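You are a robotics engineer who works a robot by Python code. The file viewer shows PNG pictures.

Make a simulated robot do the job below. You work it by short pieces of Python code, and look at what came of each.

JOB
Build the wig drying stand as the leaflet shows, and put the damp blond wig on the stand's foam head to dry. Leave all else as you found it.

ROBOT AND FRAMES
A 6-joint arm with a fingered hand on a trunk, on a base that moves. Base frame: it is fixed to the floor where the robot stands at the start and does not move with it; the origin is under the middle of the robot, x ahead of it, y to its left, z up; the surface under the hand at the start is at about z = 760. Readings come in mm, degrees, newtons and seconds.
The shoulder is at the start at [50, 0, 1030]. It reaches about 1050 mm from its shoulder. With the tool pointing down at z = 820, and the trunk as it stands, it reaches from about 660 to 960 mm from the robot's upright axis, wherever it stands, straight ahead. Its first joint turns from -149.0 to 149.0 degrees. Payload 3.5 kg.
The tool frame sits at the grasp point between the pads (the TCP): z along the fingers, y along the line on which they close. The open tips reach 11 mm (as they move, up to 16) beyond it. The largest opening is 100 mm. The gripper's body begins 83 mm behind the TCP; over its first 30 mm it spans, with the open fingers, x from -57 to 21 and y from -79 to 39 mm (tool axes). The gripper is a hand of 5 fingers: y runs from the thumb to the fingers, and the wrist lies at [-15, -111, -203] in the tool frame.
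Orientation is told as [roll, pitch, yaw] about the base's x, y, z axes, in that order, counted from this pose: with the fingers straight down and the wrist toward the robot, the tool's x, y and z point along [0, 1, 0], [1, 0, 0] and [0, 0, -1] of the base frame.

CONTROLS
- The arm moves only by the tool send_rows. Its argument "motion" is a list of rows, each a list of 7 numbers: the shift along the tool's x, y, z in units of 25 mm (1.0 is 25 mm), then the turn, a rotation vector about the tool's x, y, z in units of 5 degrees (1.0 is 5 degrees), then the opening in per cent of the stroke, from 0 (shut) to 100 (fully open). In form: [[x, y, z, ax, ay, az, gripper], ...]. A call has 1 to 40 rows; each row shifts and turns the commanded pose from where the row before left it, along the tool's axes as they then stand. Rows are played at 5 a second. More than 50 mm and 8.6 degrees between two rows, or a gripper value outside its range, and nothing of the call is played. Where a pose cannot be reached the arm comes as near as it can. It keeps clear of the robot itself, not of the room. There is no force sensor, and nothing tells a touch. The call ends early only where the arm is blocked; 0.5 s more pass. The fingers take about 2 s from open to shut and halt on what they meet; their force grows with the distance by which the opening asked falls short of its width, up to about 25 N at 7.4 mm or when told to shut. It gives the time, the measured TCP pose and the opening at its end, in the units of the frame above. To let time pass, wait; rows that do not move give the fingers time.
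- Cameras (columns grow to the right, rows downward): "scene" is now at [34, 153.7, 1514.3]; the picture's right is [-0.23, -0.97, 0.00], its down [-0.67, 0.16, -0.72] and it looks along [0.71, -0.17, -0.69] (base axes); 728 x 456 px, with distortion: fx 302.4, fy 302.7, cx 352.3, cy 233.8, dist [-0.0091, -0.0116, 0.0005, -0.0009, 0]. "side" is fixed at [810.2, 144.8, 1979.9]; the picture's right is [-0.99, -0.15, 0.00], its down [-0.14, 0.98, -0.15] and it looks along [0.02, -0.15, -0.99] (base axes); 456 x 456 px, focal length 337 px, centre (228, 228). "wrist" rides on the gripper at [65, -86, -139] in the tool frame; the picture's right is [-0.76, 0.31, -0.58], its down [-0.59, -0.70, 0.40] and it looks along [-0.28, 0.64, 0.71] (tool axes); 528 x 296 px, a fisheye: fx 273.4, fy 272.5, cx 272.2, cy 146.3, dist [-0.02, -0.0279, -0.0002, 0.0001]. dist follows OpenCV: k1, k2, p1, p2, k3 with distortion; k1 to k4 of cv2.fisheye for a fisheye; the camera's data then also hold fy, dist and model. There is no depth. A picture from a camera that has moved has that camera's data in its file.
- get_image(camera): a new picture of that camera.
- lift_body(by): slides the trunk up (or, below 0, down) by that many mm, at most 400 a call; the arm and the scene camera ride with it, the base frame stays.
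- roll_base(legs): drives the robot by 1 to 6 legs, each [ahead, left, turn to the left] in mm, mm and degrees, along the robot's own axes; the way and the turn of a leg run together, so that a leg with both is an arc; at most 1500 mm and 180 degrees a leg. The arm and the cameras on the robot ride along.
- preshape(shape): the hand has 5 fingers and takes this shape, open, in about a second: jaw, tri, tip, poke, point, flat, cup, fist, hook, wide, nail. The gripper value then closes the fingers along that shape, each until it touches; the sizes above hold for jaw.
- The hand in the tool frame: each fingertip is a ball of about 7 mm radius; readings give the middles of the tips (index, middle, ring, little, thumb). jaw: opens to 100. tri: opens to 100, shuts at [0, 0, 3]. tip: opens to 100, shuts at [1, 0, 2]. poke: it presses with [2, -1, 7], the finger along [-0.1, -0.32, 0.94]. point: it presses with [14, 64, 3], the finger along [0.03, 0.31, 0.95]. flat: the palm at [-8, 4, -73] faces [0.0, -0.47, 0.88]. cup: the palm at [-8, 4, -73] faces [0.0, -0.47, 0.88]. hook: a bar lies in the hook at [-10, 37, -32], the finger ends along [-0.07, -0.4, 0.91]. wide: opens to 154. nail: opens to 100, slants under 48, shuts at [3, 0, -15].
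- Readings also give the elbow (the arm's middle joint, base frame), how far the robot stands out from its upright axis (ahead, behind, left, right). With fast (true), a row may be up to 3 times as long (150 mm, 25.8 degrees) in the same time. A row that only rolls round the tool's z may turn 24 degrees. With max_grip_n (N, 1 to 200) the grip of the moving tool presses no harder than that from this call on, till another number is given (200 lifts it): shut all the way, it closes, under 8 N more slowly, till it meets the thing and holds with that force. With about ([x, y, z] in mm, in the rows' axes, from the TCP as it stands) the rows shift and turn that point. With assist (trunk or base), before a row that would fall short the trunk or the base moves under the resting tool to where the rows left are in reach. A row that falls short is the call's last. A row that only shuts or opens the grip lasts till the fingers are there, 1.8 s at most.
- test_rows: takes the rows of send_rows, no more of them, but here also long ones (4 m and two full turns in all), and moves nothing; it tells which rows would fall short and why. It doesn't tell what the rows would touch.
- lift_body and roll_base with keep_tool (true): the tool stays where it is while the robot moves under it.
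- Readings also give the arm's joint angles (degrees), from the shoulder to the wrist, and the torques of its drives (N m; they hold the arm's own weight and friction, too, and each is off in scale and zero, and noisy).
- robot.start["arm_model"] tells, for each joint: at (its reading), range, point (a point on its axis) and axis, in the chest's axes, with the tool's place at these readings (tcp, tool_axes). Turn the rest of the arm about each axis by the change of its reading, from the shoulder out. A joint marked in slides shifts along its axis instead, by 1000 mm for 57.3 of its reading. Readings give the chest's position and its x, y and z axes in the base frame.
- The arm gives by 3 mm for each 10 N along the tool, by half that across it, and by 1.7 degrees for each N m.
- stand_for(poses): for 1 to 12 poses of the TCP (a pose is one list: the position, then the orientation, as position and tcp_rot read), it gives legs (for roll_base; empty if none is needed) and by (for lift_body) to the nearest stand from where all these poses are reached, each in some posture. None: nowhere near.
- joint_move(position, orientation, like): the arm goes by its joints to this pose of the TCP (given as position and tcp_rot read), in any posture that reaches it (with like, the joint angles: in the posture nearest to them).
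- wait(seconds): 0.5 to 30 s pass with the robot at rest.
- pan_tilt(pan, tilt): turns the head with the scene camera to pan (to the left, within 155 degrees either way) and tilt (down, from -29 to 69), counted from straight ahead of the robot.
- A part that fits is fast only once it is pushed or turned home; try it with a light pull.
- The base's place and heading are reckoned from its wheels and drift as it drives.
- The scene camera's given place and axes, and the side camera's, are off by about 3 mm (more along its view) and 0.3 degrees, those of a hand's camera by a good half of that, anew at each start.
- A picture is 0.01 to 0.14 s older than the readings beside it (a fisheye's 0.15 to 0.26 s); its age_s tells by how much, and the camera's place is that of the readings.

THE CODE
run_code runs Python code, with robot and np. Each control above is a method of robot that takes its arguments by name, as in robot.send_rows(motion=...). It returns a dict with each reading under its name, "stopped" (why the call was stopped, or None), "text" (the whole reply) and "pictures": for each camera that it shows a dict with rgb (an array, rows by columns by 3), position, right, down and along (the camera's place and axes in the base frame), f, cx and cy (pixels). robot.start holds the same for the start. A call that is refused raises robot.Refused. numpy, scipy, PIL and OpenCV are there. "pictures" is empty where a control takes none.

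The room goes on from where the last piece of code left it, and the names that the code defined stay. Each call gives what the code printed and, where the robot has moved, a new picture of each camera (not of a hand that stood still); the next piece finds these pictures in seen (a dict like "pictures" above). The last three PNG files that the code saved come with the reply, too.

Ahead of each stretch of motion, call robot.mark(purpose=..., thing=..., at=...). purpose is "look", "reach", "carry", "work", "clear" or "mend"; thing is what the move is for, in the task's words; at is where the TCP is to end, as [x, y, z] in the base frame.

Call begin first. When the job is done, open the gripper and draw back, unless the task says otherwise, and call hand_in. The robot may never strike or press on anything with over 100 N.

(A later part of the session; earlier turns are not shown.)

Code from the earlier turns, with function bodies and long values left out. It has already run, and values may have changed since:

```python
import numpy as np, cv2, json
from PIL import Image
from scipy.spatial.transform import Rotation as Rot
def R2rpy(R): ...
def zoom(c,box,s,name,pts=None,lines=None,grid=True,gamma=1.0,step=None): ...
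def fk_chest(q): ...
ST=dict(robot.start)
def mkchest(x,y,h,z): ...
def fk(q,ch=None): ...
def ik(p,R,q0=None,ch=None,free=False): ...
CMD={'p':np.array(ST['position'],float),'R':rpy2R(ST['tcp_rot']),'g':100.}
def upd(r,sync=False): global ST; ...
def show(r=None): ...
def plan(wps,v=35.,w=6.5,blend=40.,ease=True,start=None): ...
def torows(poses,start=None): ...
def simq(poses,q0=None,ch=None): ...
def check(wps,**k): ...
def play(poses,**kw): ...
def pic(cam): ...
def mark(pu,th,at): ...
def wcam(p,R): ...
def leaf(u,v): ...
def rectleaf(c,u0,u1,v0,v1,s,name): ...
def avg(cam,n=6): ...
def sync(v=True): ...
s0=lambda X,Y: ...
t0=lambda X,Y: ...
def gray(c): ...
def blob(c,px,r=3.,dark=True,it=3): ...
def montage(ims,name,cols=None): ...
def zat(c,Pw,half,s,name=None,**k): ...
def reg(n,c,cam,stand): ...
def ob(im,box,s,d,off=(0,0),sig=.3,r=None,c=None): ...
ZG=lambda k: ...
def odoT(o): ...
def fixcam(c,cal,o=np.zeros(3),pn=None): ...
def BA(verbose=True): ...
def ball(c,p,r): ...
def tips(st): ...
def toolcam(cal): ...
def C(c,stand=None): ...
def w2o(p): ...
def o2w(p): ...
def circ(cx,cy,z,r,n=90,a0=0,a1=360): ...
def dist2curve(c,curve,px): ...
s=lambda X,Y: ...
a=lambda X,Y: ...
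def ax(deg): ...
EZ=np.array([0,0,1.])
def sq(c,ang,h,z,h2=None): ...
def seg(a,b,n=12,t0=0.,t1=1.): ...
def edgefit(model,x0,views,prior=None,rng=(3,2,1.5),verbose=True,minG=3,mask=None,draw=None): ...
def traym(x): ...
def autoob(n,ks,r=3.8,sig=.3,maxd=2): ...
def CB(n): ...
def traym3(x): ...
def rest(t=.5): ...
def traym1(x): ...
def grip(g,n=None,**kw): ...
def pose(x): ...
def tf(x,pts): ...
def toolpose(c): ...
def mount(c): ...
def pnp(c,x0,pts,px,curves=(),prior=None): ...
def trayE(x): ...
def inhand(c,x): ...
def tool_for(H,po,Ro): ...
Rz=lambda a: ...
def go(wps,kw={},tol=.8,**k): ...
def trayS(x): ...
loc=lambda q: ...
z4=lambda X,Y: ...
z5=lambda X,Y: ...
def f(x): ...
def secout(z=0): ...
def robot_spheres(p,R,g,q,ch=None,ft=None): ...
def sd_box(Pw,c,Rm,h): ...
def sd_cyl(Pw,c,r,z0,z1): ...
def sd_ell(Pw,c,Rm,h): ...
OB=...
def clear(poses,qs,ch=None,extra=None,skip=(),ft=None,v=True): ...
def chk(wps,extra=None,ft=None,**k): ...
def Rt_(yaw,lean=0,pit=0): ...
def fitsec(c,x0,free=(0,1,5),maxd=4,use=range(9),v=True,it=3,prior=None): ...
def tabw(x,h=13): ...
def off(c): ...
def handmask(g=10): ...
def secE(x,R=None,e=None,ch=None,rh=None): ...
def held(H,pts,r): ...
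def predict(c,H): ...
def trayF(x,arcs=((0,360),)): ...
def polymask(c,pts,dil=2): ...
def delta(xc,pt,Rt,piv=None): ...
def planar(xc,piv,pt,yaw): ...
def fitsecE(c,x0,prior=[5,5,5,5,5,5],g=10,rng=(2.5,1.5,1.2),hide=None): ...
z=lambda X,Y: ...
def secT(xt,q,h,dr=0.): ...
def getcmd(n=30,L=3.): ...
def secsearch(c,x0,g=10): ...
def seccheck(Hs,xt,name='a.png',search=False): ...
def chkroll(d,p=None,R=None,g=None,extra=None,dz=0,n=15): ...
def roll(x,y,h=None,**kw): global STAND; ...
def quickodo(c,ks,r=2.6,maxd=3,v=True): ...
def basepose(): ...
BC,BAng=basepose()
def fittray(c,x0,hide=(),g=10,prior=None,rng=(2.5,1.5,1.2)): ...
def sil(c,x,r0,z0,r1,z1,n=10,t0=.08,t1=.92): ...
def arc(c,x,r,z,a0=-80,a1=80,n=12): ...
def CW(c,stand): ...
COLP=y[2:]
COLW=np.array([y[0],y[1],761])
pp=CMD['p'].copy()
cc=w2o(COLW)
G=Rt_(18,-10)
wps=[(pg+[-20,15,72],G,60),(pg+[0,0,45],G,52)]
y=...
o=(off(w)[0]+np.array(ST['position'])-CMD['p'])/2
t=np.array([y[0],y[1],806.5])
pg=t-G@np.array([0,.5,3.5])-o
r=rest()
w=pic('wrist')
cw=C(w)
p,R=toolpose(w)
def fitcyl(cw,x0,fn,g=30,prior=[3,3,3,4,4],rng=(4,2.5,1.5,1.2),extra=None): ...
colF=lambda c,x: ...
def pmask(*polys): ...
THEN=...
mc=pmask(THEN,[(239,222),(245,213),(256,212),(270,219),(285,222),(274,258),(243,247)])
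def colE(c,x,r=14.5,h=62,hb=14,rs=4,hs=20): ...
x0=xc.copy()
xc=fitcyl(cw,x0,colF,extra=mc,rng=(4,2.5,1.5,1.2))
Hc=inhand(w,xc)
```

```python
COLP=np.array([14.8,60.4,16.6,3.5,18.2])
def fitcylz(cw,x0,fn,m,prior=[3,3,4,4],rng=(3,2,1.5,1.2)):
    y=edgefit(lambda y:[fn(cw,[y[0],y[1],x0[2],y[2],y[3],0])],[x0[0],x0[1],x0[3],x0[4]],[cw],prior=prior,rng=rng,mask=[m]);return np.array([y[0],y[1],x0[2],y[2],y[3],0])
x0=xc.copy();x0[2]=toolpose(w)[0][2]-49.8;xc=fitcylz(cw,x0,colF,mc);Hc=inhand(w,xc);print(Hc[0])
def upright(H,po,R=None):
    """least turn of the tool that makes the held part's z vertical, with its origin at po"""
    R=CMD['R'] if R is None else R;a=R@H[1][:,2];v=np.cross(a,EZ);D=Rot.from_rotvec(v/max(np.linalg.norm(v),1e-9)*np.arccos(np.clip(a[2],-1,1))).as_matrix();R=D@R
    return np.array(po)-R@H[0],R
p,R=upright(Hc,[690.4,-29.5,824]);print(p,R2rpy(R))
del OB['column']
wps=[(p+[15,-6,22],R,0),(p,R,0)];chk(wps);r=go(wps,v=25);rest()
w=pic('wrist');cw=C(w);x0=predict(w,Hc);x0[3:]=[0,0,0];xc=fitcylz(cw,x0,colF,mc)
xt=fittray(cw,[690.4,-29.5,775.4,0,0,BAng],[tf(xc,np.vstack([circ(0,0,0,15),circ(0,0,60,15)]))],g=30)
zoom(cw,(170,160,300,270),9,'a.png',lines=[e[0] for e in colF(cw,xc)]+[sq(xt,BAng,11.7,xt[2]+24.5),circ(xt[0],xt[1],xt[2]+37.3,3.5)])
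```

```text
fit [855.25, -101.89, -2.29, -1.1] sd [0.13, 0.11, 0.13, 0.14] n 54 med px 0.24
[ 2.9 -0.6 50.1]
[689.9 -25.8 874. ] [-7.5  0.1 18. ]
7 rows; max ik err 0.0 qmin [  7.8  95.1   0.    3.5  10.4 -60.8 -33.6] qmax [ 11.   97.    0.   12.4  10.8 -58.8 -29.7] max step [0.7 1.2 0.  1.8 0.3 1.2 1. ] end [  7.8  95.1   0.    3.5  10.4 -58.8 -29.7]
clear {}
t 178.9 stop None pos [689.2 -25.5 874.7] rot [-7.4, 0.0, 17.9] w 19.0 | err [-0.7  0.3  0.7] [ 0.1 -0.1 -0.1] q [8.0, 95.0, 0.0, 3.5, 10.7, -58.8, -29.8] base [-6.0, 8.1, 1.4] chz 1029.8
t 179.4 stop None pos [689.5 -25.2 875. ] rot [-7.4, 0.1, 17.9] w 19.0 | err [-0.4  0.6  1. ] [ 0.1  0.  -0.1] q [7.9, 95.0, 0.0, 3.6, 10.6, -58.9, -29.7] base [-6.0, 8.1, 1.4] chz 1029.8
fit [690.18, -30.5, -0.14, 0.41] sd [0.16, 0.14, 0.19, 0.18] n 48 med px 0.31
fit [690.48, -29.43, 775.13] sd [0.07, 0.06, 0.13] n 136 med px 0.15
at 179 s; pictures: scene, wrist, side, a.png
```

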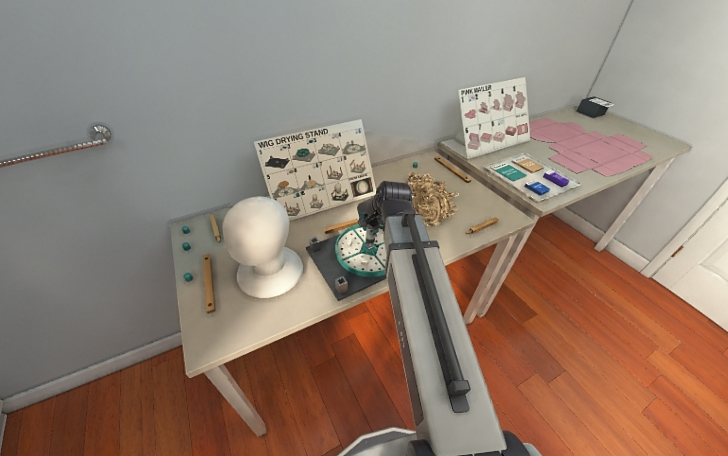

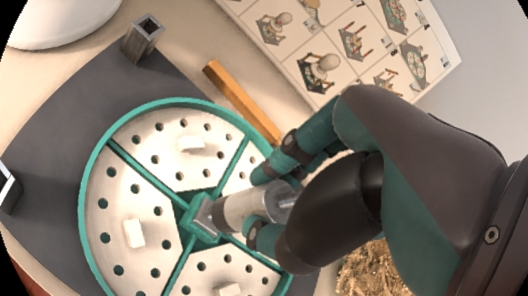

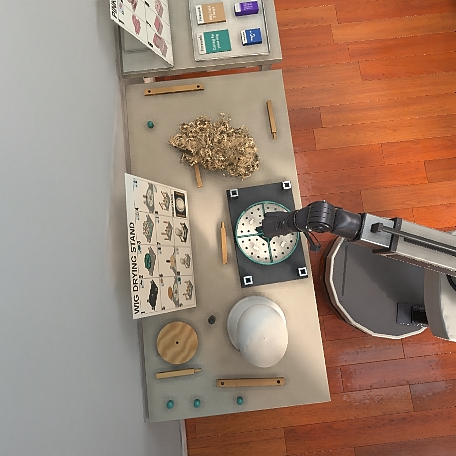

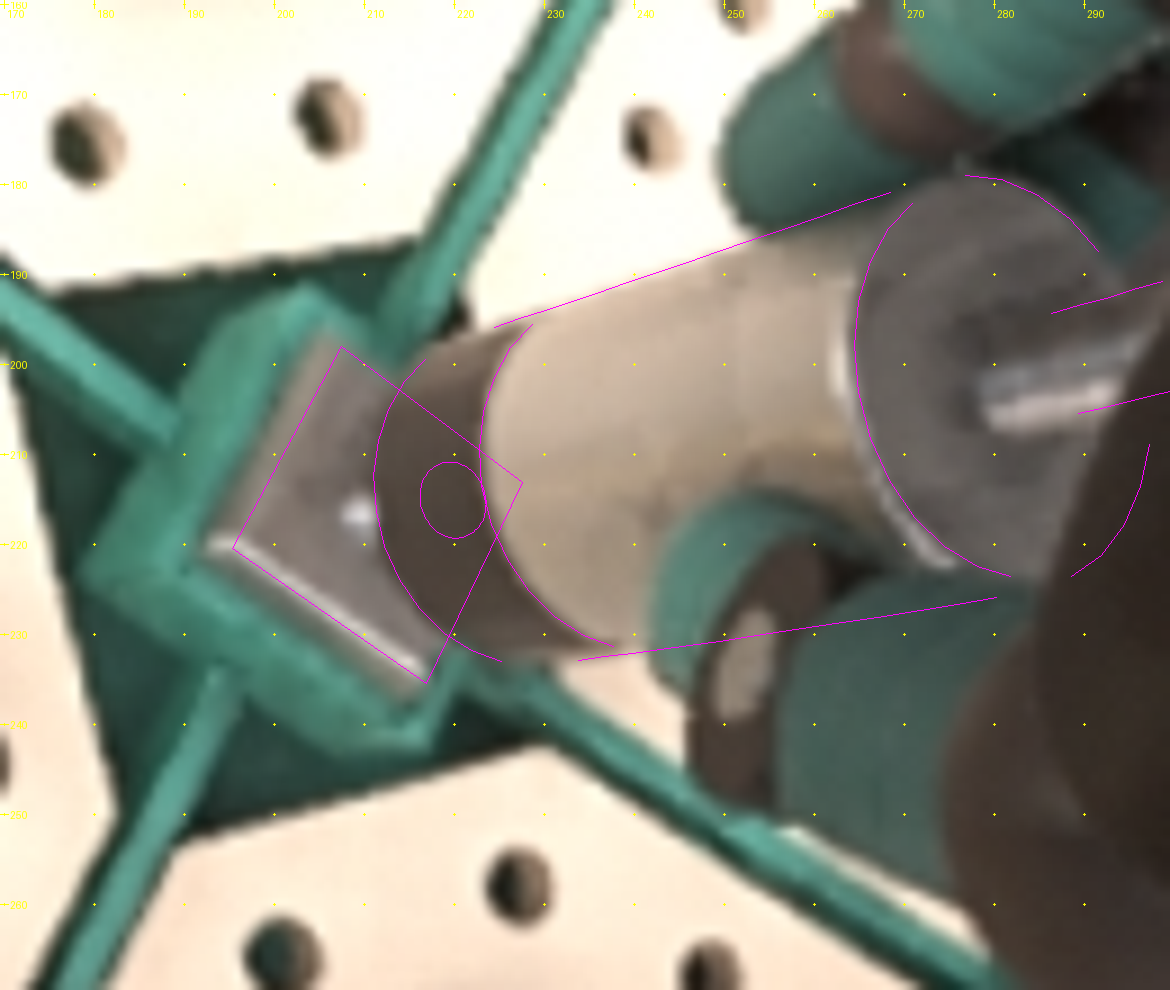

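```python
pz=CMD['p']+np.array([.6,1.2,-xc[2]]);mark('work','column',pz+800*EZ)
r=go([(pz+816*EZ,None,0),(pz+806*EZ,None,0)],v=4,blend=2);r=rest();print(r['fingertips'],r['joint torques'])
w=pic('wrist');cw=C(w);x0=predict(w,Hc);x0[3:]=[0,0,0];xc=fitcylz(cw,x0,colF,mc);print(x0[2])
xt=fittray(cw,xt,[tf(xc,np.vstack([circ(0,0,0,15),circ(0,0,60,15)]))],g=30)
zoom(cw,(170,160,300,270),9,'a.png',lines=[e[0] for e in colF(cw,xc)]+[sq(xt,BAng,11.7,xt[2]+24.5)])
```

```text
t 180.9 stop None pos [688.  -23.9 856.8] rot [-7.4, 0.1, 17.9] w 21.0 | err [-2.5  0.7 -0.3] [ 0.1  0.  -0.1] q [7.8, 93.2, 0.0, 3.5, 10.8, -57.1, -29.9] base [-6.0, 8.1, 1.4] chz 1029.8
t 181.4 stop None pos [688.  -23.9 856.9] rot [-7.4, 0.0, 18.1] w 21.0 | err [-2.5  0.7 -0.2] [ 0.1 -0.1  0.1] q [7.8, 93.2, 0.0, 3.5, 10.8, -57.1, -30.0] base [-5.9, 8.1, 1.4] chz 1029.8
[[9.1, 14.3, 3.3], [-10.3, 18.6, 3.0], [-22.8, -20.2, -54.6], [-32.2, -17.2, -63.3], [0.4, -17.8, 3.0]] [1.25, 16.01, -0.84, -0.19, 0.01, 0.78, -0.03]
fit [691.26, -28.1, -0.89, -0.15] sd [0.14, 0.14, 0.2, 0.16] n 47 med px 0.30
806.1798371667498
fit [690.66, -27.84, 775.69] sd [0.07, 0.06, 0.12] n 133 med px 0.13
at 181 s; pictures: scene, wrist, side, a.png
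```

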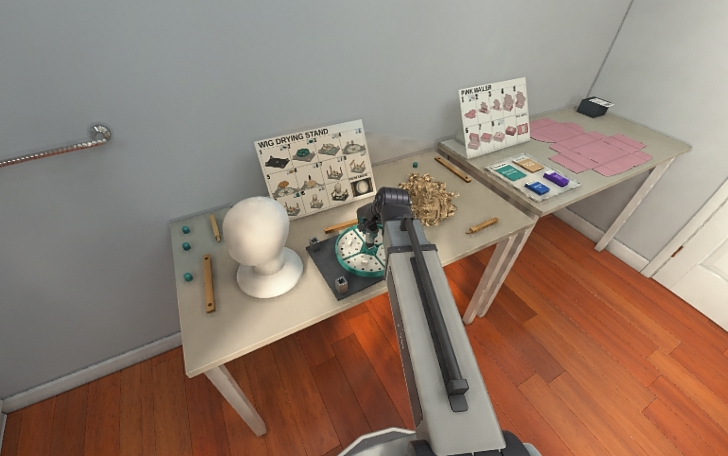

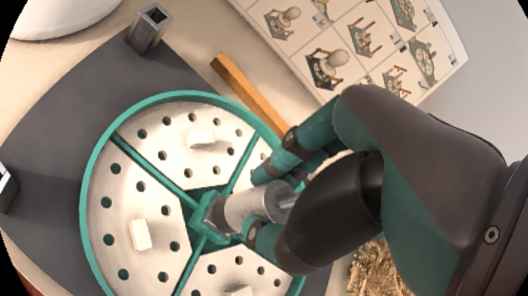

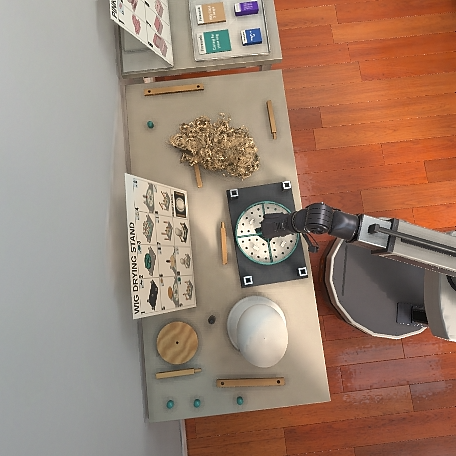

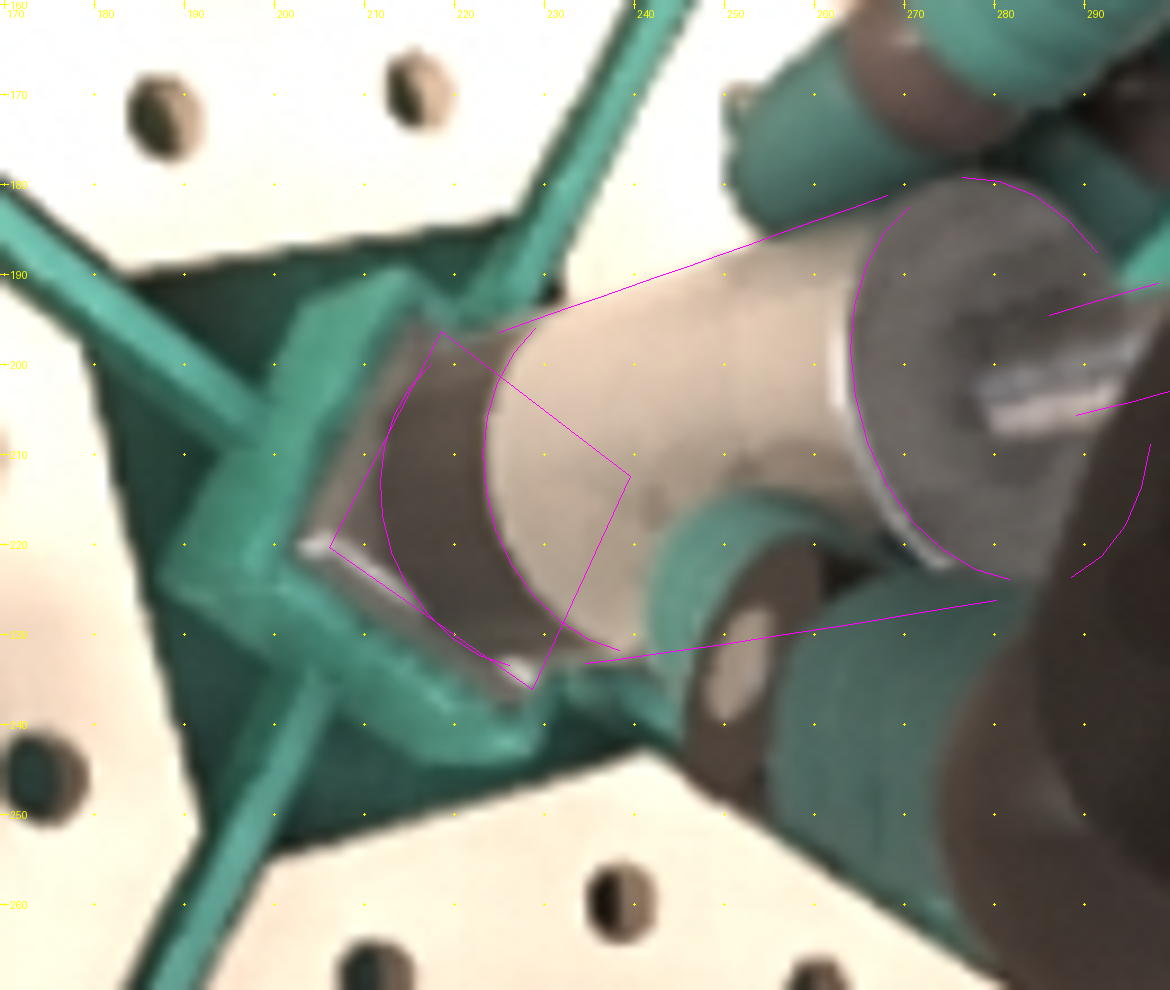

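```python
pp=CMD['p'].copy()
r=go([(pp-7*EZ,None,0),(pp-14*EZ,None,0)],v=3,blend=1,ease=False);r=rest();print(r['fingertips'],r['joint torques'])
wa=pic('wrist');za=r['position'][2]
r=go([(np.r_[pp[:2],za+4.5],None,0)],v=4,ease=False);r=rest();print(r['fingertips'],r['joint torques'])
wb=pic('wrist')
montage([zoom(w_,(185,165,300,260),6.5,None) for w_ in (wa,wb)],'a.png')
```

```text
t 182.6 stop None pos [688.1 -22.8 853. ] rot [-7.4, -0.2, 17.9] w 22.4 | err [-2.4  1.8  9.9] [ 0.2 -0.2 -0.1] q [7.7, 92.5, 0.0, 3.5, 10.8, -56.1, -30.0] base [-6.0, 8.1, 1.4] chz 1029.5
t 183.1 stop None pos [688.1 -22.7 852.7] rot [-7.5, -0.3, 18.0] w 22.4 | err [-2.4  1.9  9.6] [ 0.1 -0.4 -0. ] q [7.7, 92.5, 0.0, 3.5, 10.8, -56.1, -30.1] base [-6.0, 8.1, 1.4] chz 1029.4
[[7.9, 13.0, 2.6], [-10.3, 18.6, 3.0], [-22.8, -20.2, -54.6], [-32.2, -17.2, -63.3], [-0.7, -17.6, 1.4]] [1.88, 1.91, -0.9, 1.0, -0.98, -1.14, -0.17]
t 184.2 stop None pos [689.2 -23.  854.6] rot [-7.3, 0.2, 18.1] w 20.5 | err [-1.3  1.6 -2.6] [0.2 0.2 0.1] q [7.8, 93.0, 0.0, 3.5, 10.8, -57.1, -30.0] base [-6.0, 8.1, 1.4] chz 1029.4
t 184.7 stop None pos [689.2 -23.  854.6] rot [-7.3, 0.2, 18.1] w 20.5 | err [-1.3  1.6 -2.6] [0.2 0.2 0.1] q [7.8, 93.0, 0.0, 3.6, 10.8, -57.1, -30.0] base [-6.0, 8.1, 1.4] chz 1029.7
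[[7.8, 14.2, 4.0], [-10.1, 19.5, 4.9], [-22.8, -20.2, -54.6], [-32.2, -17.2, -63.3], [1.1, -17.8, 1.8]] [2.07, 19.48, -0.81, 4.1, -0.05, 2.28, -0.06]
at 185 s; pictures: scene, wrist, side, a.png
```

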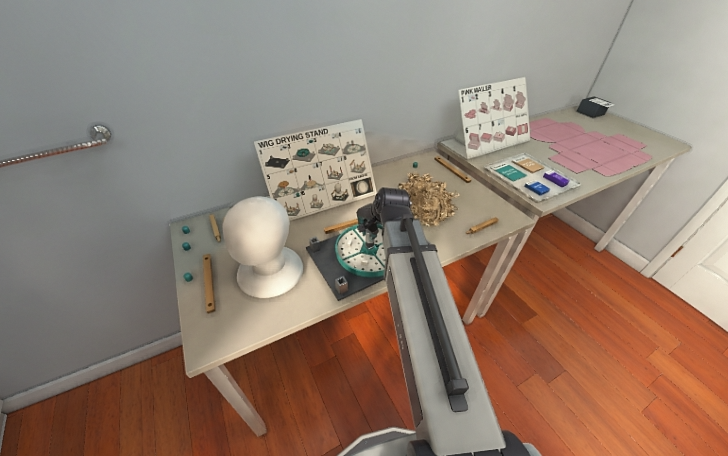

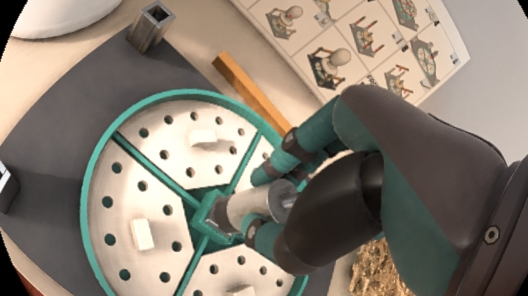

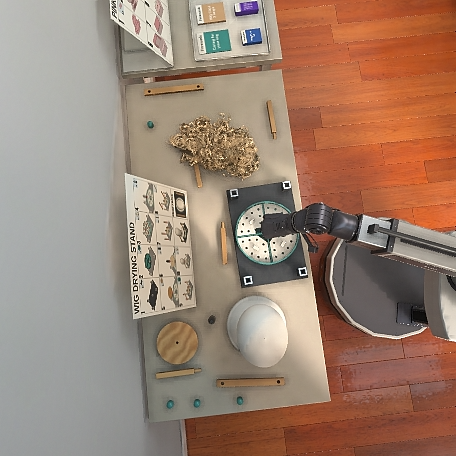

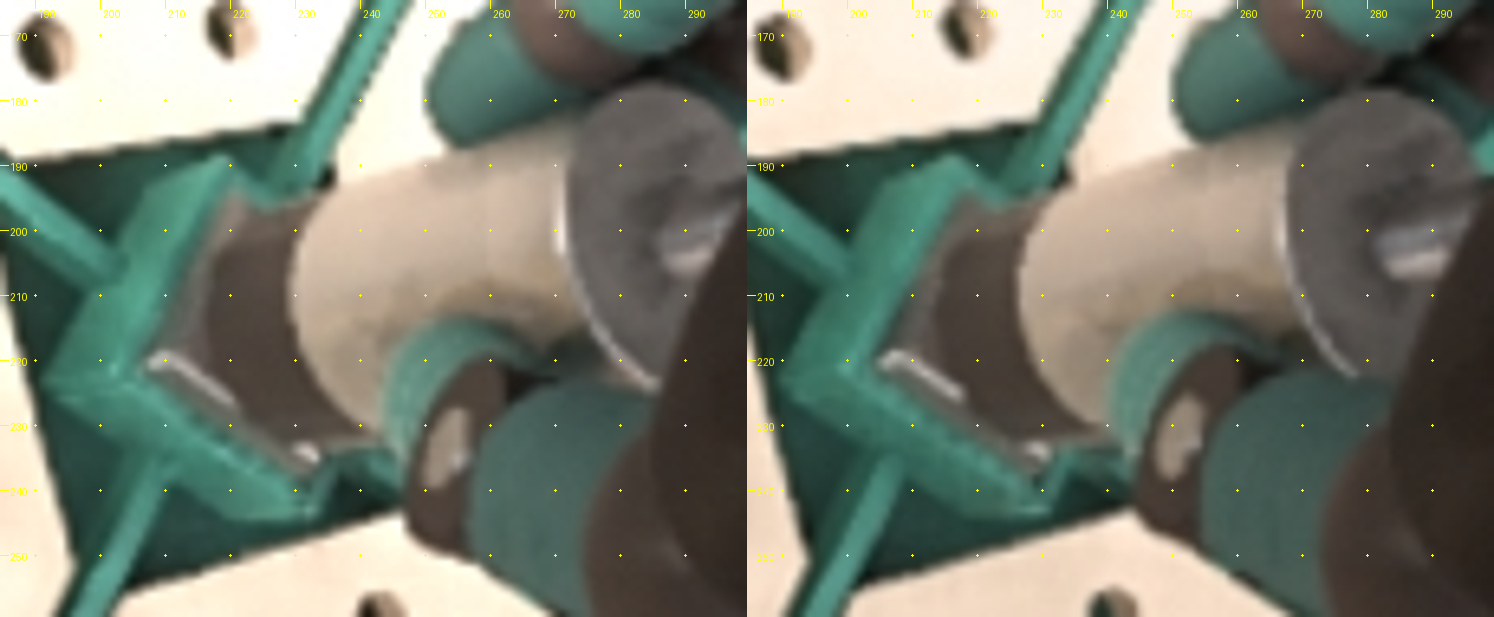

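```python
mark('mend','column',CMD['p']-3*EZ)
r=go([(CMD['p']-2.5*EZ+[-1.5,1.2,0],None,0)],v=3,ease=False)
grip(42);r=rest();print(r['fingertips'])
w=pic('wrist');cw=C(w)
xt=fittray(cw,xt,[tf(xc,np.vstack([circ(0,0,0,15),circ(0,0,60,15)]))],g=45)
mc2=pmask(THEN,[(232,240),(240,230),(256,229),(270,238),(285,235),(274,275),(238,267)])
y=edgefit(lambda y:[colF(cw,[xt[0]+.3,xt[1]+.2,y[0],y[1],y[2],0])],[805,0,0],[cw],prior=[5,2,2],rng=(6,3,2,1.2),mask=[mc2]);print('h',y[0]-xt[2])
xc=np.array([xt[0]+.3,xt[1]+.2,*y,0])
zoom(cw,(180,160,310,270),9,'a.png',lines=[e[0] for e in colF(cw,xc)]+[sq(xc,BAng,11.7,xt[2]+24.5),arc(cw,[*xc[:2],xt[2]+24.5,0,0,0],14.8,0)],gamma=.7)
```

```text
t 185.2 stop None pos [688.9 -22.9 853.9] rot [-7.4, 0.1, 18.0] w 20.1 | err [-0.1  0.5 -0.8] [ 0.1  0.  -0. ] q [7.8, 92.9, 0.0, 3.5, 10.8, -56.8, -30.0] base [-5.9, 8.1, 1.4] chz 1029.8
t 186.9 stop None pos [688.5 -22.8 854.4] rot [-7.4, 0.1, 18.0] w 43.0 | err [-0.5  0.6 -0.3] [ 0.1  0.  -0. ] q [7.7, 93.0, 0.0, 3.5, 10.7, -56.8, -29.9] base [-6.0, 8.1, 1.4] chz 1029.8
tips [[7.9, 28.1, 4.4], [-9.1, 28.5, 4.1], [-23.9, -17.0, -42.0], [-33.3, -15.9, -50.2], [0.4, -29.7, 3.3]]
t 187.4 stop None pos [688.5 -22.8 854.4] rot [-7.4, 0.1, 18.0] w 42.6 | err [-0.5  0.6 -0.3] [ 0.1  0.  -0. ] q [7.7, 93.0, 0.0, 3.5, 10.7, -56.8, -29.9] base [-6.0, 8.1, 1.4] chz 1029.8
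[[9.1, 28.4, 4.2], [-9.1, 28.5, 4.1], [-23.9, -15.7, -40.1], [-33.1, -16.3, -48.5], [0.4, -29.7, 3.3]]
fit [689.92, -28.98, 775.51] sd [0.08, 0.06, 0.14] n 127 med px 0.18
fit [807.11, -0.89, -0.87] sd [0.33, 0.13, 0.24] n 56 med px 0.29
h 31.60303320873004
at 187 s; pictures: scene, wrist, side, a.png
```

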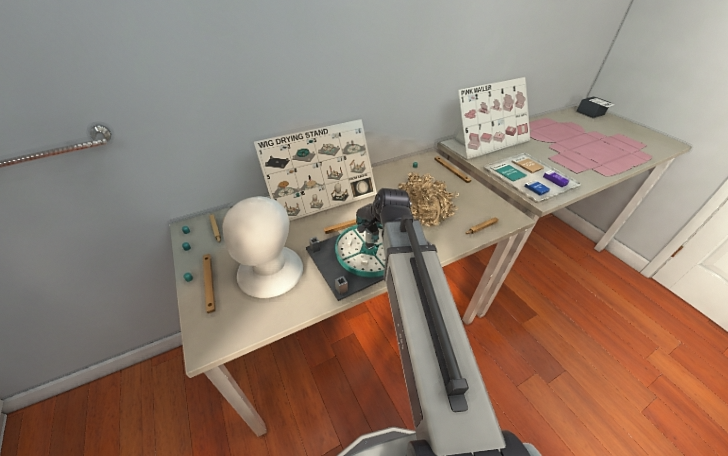

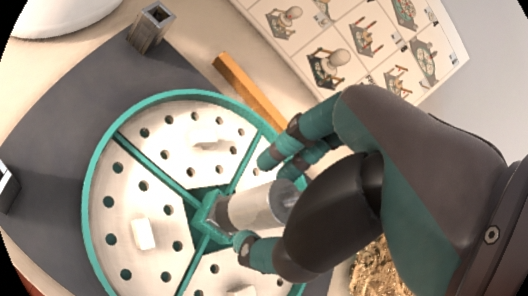

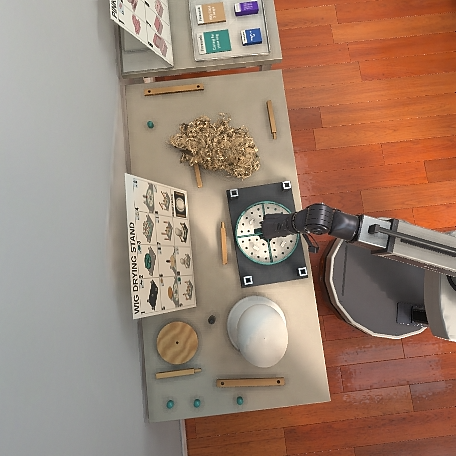

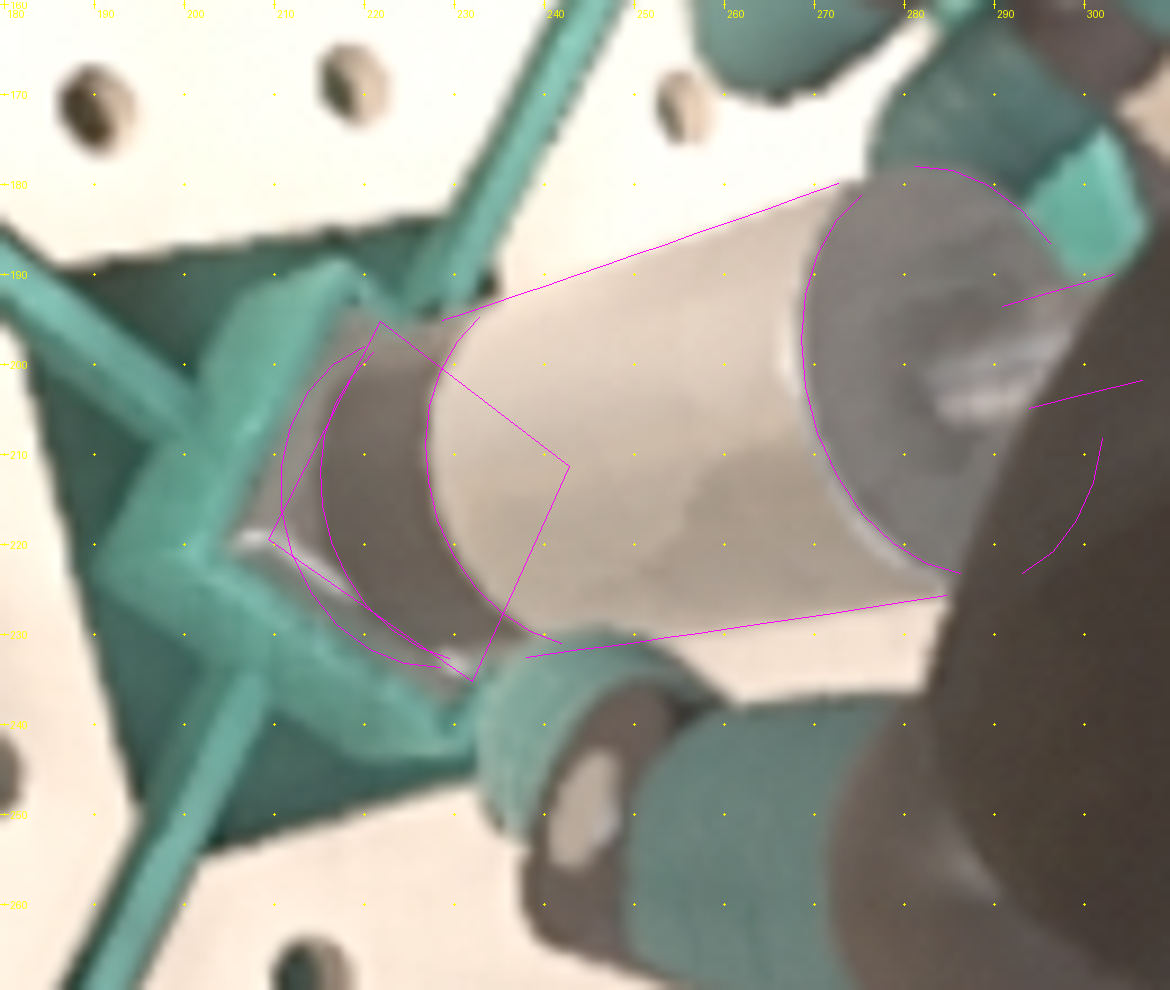

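```python
w=pic('wrist');cs=pic('scene');sd=pic('side')
Image.fromarray(w['rgb']).resize((1584,888),Image.BICUBIC).save('w.png')
Image.fromarray(cs['rgb']).resize((1456,912),Image.BICUBIC).save('s.png')
Image.fromarray(sd['rgb']).resize((1140,1140),Image.BICUBIC).save('d.png')
print(ST)
import inspect
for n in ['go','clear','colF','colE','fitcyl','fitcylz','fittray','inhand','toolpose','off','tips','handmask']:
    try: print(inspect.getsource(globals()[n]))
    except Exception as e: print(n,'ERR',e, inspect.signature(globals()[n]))
```

```text
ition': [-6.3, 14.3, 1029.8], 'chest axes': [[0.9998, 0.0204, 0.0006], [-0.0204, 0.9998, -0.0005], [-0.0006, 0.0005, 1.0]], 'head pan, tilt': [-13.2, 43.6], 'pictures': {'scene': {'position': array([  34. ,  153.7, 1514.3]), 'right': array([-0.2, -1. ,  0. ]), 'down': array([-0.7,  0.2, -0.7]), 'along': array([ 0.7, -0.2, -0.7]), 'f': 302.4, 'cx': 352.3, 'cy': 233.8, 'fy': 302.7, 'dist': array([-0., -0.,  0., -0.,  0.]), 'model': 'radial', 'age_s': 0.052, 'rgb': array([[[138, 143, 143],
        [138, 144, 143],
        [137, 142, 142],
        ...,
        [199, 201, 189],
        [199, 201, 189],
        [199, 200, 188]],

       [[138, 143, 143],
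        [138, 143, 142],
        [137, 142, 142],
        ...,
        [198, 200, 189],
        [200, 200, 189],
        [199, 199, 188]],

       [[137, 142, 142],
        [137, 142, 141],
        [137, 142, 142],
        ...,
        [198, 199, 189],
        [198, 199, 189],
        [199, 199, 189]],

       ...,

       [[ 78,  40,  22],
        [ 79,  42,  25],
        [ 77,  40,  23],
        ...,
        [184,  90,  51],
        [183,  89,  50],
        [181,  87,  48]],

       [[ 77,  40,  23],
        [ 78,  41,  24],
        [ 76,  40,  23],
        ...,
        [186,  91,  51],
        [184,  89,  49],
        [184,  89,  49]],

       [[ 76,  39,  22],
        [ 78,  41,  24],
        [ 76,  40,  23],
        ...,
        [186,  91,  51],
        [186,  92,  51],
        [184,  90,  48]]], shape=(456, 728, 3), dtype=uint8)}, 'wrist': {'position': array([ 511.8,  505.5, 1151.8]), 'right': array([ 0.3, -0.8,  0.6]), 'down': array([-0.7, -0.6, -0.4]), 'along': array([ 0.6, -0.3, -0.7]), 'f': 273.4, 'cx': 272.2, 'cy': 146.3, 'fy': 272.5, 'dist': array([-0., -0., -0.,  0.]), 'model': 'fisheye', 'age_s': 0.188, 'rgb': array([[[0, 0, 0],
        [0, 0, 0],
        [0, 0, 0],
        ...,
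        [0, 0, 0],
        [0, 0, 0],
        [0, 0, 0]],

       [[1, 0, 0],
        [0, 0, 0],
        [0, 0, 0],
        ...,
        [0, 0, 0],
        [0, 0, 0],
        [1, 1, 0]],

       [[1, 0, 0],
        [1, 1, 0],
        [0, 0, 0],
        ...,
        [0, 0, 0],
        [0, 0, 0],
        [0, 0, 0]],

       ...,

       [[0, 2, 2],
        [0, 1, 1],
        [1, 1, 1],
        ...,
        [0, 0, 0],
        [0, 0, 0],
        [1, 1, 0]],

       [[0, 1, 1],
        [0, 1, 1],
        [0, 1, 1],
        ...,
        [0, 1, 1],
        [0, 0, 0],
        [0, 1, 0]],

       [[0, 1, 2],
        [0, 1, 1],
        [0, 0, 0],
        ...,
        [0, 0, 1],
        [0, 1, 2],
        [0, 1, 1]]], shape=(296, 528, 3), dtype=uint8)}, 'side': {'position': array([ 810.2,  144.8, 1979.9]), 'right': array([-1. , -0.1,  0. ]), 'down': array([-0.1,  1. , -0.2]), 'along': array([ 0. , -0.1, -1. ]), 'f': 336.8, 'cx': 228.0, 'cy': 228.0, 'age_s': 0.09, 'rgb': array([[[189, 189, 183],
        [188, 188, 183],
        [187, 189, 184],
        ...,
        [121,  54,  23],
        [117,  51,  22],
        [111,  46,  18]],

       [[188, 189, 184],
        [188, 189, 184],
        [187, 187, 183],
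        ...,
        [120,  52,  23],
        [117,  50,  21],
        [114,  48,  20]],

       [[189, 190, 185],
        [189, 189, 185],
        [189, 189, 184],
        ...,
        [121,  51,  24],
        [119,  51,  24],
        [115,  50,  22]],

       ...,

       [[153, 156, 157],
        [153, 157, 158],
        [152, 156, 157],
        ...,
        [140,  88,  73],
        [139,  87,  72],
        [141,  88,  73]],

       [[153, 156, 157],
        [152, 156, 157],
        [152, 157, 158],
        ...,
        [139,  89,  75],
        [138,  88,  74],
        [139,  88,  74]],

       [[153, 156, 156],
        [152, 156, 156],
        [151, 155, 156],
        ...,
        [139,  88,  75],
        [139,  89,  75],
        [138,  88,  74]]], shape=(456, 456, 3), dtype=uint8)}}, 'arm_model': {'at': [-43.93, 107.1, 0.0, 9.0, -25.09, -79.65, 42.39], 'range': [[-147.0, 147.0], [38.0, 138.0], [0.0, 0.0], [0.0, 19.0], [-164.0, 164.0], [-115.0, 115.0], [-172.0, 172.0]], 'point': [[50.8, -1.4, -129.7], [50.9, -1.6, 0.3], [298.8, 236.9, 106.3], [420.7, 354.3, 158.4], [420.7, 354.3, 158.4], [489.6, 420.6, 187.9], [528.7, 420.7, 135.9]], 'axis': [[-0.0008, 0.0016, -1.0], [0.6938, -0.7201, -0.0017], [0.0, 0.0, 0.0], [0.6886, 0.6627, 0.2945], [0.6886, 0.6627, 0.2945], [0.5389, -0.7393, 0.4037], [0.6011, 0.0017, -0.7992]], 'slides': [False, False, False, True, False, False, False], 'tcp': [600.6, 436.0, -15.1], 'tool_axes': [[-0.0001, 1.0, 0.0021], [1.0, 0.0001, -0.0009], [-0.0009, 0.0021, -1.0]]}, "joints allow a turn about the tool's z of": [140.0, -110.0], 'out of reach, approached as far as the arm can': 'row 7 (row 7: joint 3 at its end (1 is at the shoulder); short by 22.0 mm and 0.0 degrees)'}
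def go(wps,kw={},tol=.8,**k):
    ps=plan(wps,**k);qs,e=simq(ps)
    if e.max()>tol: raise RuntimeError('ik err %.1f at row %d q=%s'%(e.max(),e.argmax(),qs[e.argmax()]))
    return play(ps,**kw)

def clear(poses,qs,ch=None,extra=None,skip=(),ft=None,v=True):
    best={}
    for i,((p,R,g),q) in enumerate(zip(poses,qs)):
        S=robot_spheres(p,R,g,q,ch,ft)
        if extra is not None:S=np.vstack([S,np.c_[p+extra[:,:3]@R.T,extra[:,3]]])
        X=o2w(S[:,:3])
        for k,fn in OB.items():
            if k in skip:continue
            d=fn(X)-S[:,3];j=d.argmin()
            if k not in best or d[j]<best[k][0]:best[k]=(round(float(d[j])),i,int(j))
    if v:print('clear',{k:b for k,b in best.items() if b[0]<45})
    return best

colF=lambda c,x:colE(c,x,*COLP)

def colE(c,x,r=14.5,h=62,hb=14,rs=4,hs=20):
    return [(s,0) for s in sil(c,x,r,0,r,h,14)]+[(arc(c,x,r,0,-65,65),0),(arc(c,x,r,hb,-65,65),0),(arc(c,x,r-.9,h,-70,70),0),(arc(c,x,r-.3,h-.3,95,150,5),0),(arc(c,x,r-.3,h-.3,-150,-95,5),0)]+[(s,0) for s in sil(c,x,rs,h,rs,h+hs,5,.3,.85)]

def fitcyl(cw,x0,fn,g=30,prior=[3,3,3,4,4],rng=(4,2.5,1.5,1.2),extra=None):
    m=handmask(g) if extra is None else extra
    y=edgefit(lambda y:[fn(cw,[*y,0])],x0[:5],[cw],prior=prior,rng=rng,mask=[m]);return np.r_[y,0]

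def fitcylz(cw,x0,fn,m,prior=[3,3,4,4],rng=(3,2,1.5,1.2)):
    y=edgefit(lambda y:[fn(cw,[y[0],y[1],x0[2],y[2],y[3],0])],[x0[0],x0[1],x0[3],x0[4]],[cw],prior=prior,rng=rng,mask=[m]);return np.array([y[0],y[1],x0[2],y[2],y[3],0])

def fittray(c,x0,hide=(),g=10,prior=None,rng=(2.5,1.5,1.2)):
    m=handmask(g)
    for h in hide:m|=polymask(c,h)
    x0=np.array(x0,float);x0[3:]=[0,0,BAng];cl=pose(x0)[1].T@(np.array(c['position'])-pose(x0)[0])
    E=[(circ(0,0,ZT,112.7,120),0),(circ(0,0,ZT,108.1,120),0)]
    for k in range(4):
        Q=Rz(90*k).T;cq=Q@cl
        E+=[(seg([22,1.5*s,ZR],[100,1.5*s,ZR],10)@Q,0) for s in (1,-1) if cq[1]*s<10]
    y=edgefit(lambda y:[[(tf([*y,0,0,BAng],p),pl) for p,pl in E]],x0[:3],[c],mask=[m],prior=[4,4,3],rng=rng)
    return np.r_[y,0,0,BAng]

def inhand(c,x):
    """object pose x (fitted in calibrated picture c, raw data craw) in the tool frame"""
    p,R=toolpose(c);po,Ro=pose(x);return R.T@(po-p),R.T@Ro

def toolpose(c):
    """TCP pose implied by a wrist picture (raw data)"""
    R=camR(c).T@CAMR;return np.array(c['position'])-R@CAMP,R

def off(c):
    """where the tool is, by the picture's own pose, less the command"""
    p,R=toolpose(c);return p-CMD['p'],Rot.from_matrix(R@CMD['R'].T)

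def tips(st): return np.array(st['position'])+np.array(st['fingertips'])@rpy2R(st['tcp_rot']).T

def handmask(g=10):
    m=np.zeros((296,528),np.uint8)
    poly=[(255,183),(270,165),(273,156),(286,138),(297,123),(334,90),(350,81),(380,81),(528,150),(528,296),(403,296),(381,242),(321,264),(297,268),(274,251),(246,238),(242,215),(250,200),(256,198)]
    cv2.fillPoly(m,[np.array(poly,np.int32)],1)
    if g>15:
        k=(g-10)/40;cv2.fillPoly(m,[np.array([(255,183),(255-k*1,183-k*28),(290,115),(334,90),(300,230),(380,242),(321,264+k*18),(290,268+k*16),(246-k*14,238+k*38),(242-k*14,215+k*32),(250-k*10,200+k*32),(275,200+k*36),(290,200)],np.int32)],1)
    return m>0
at 187 s; pictures: w.png, s.png, d.png
```

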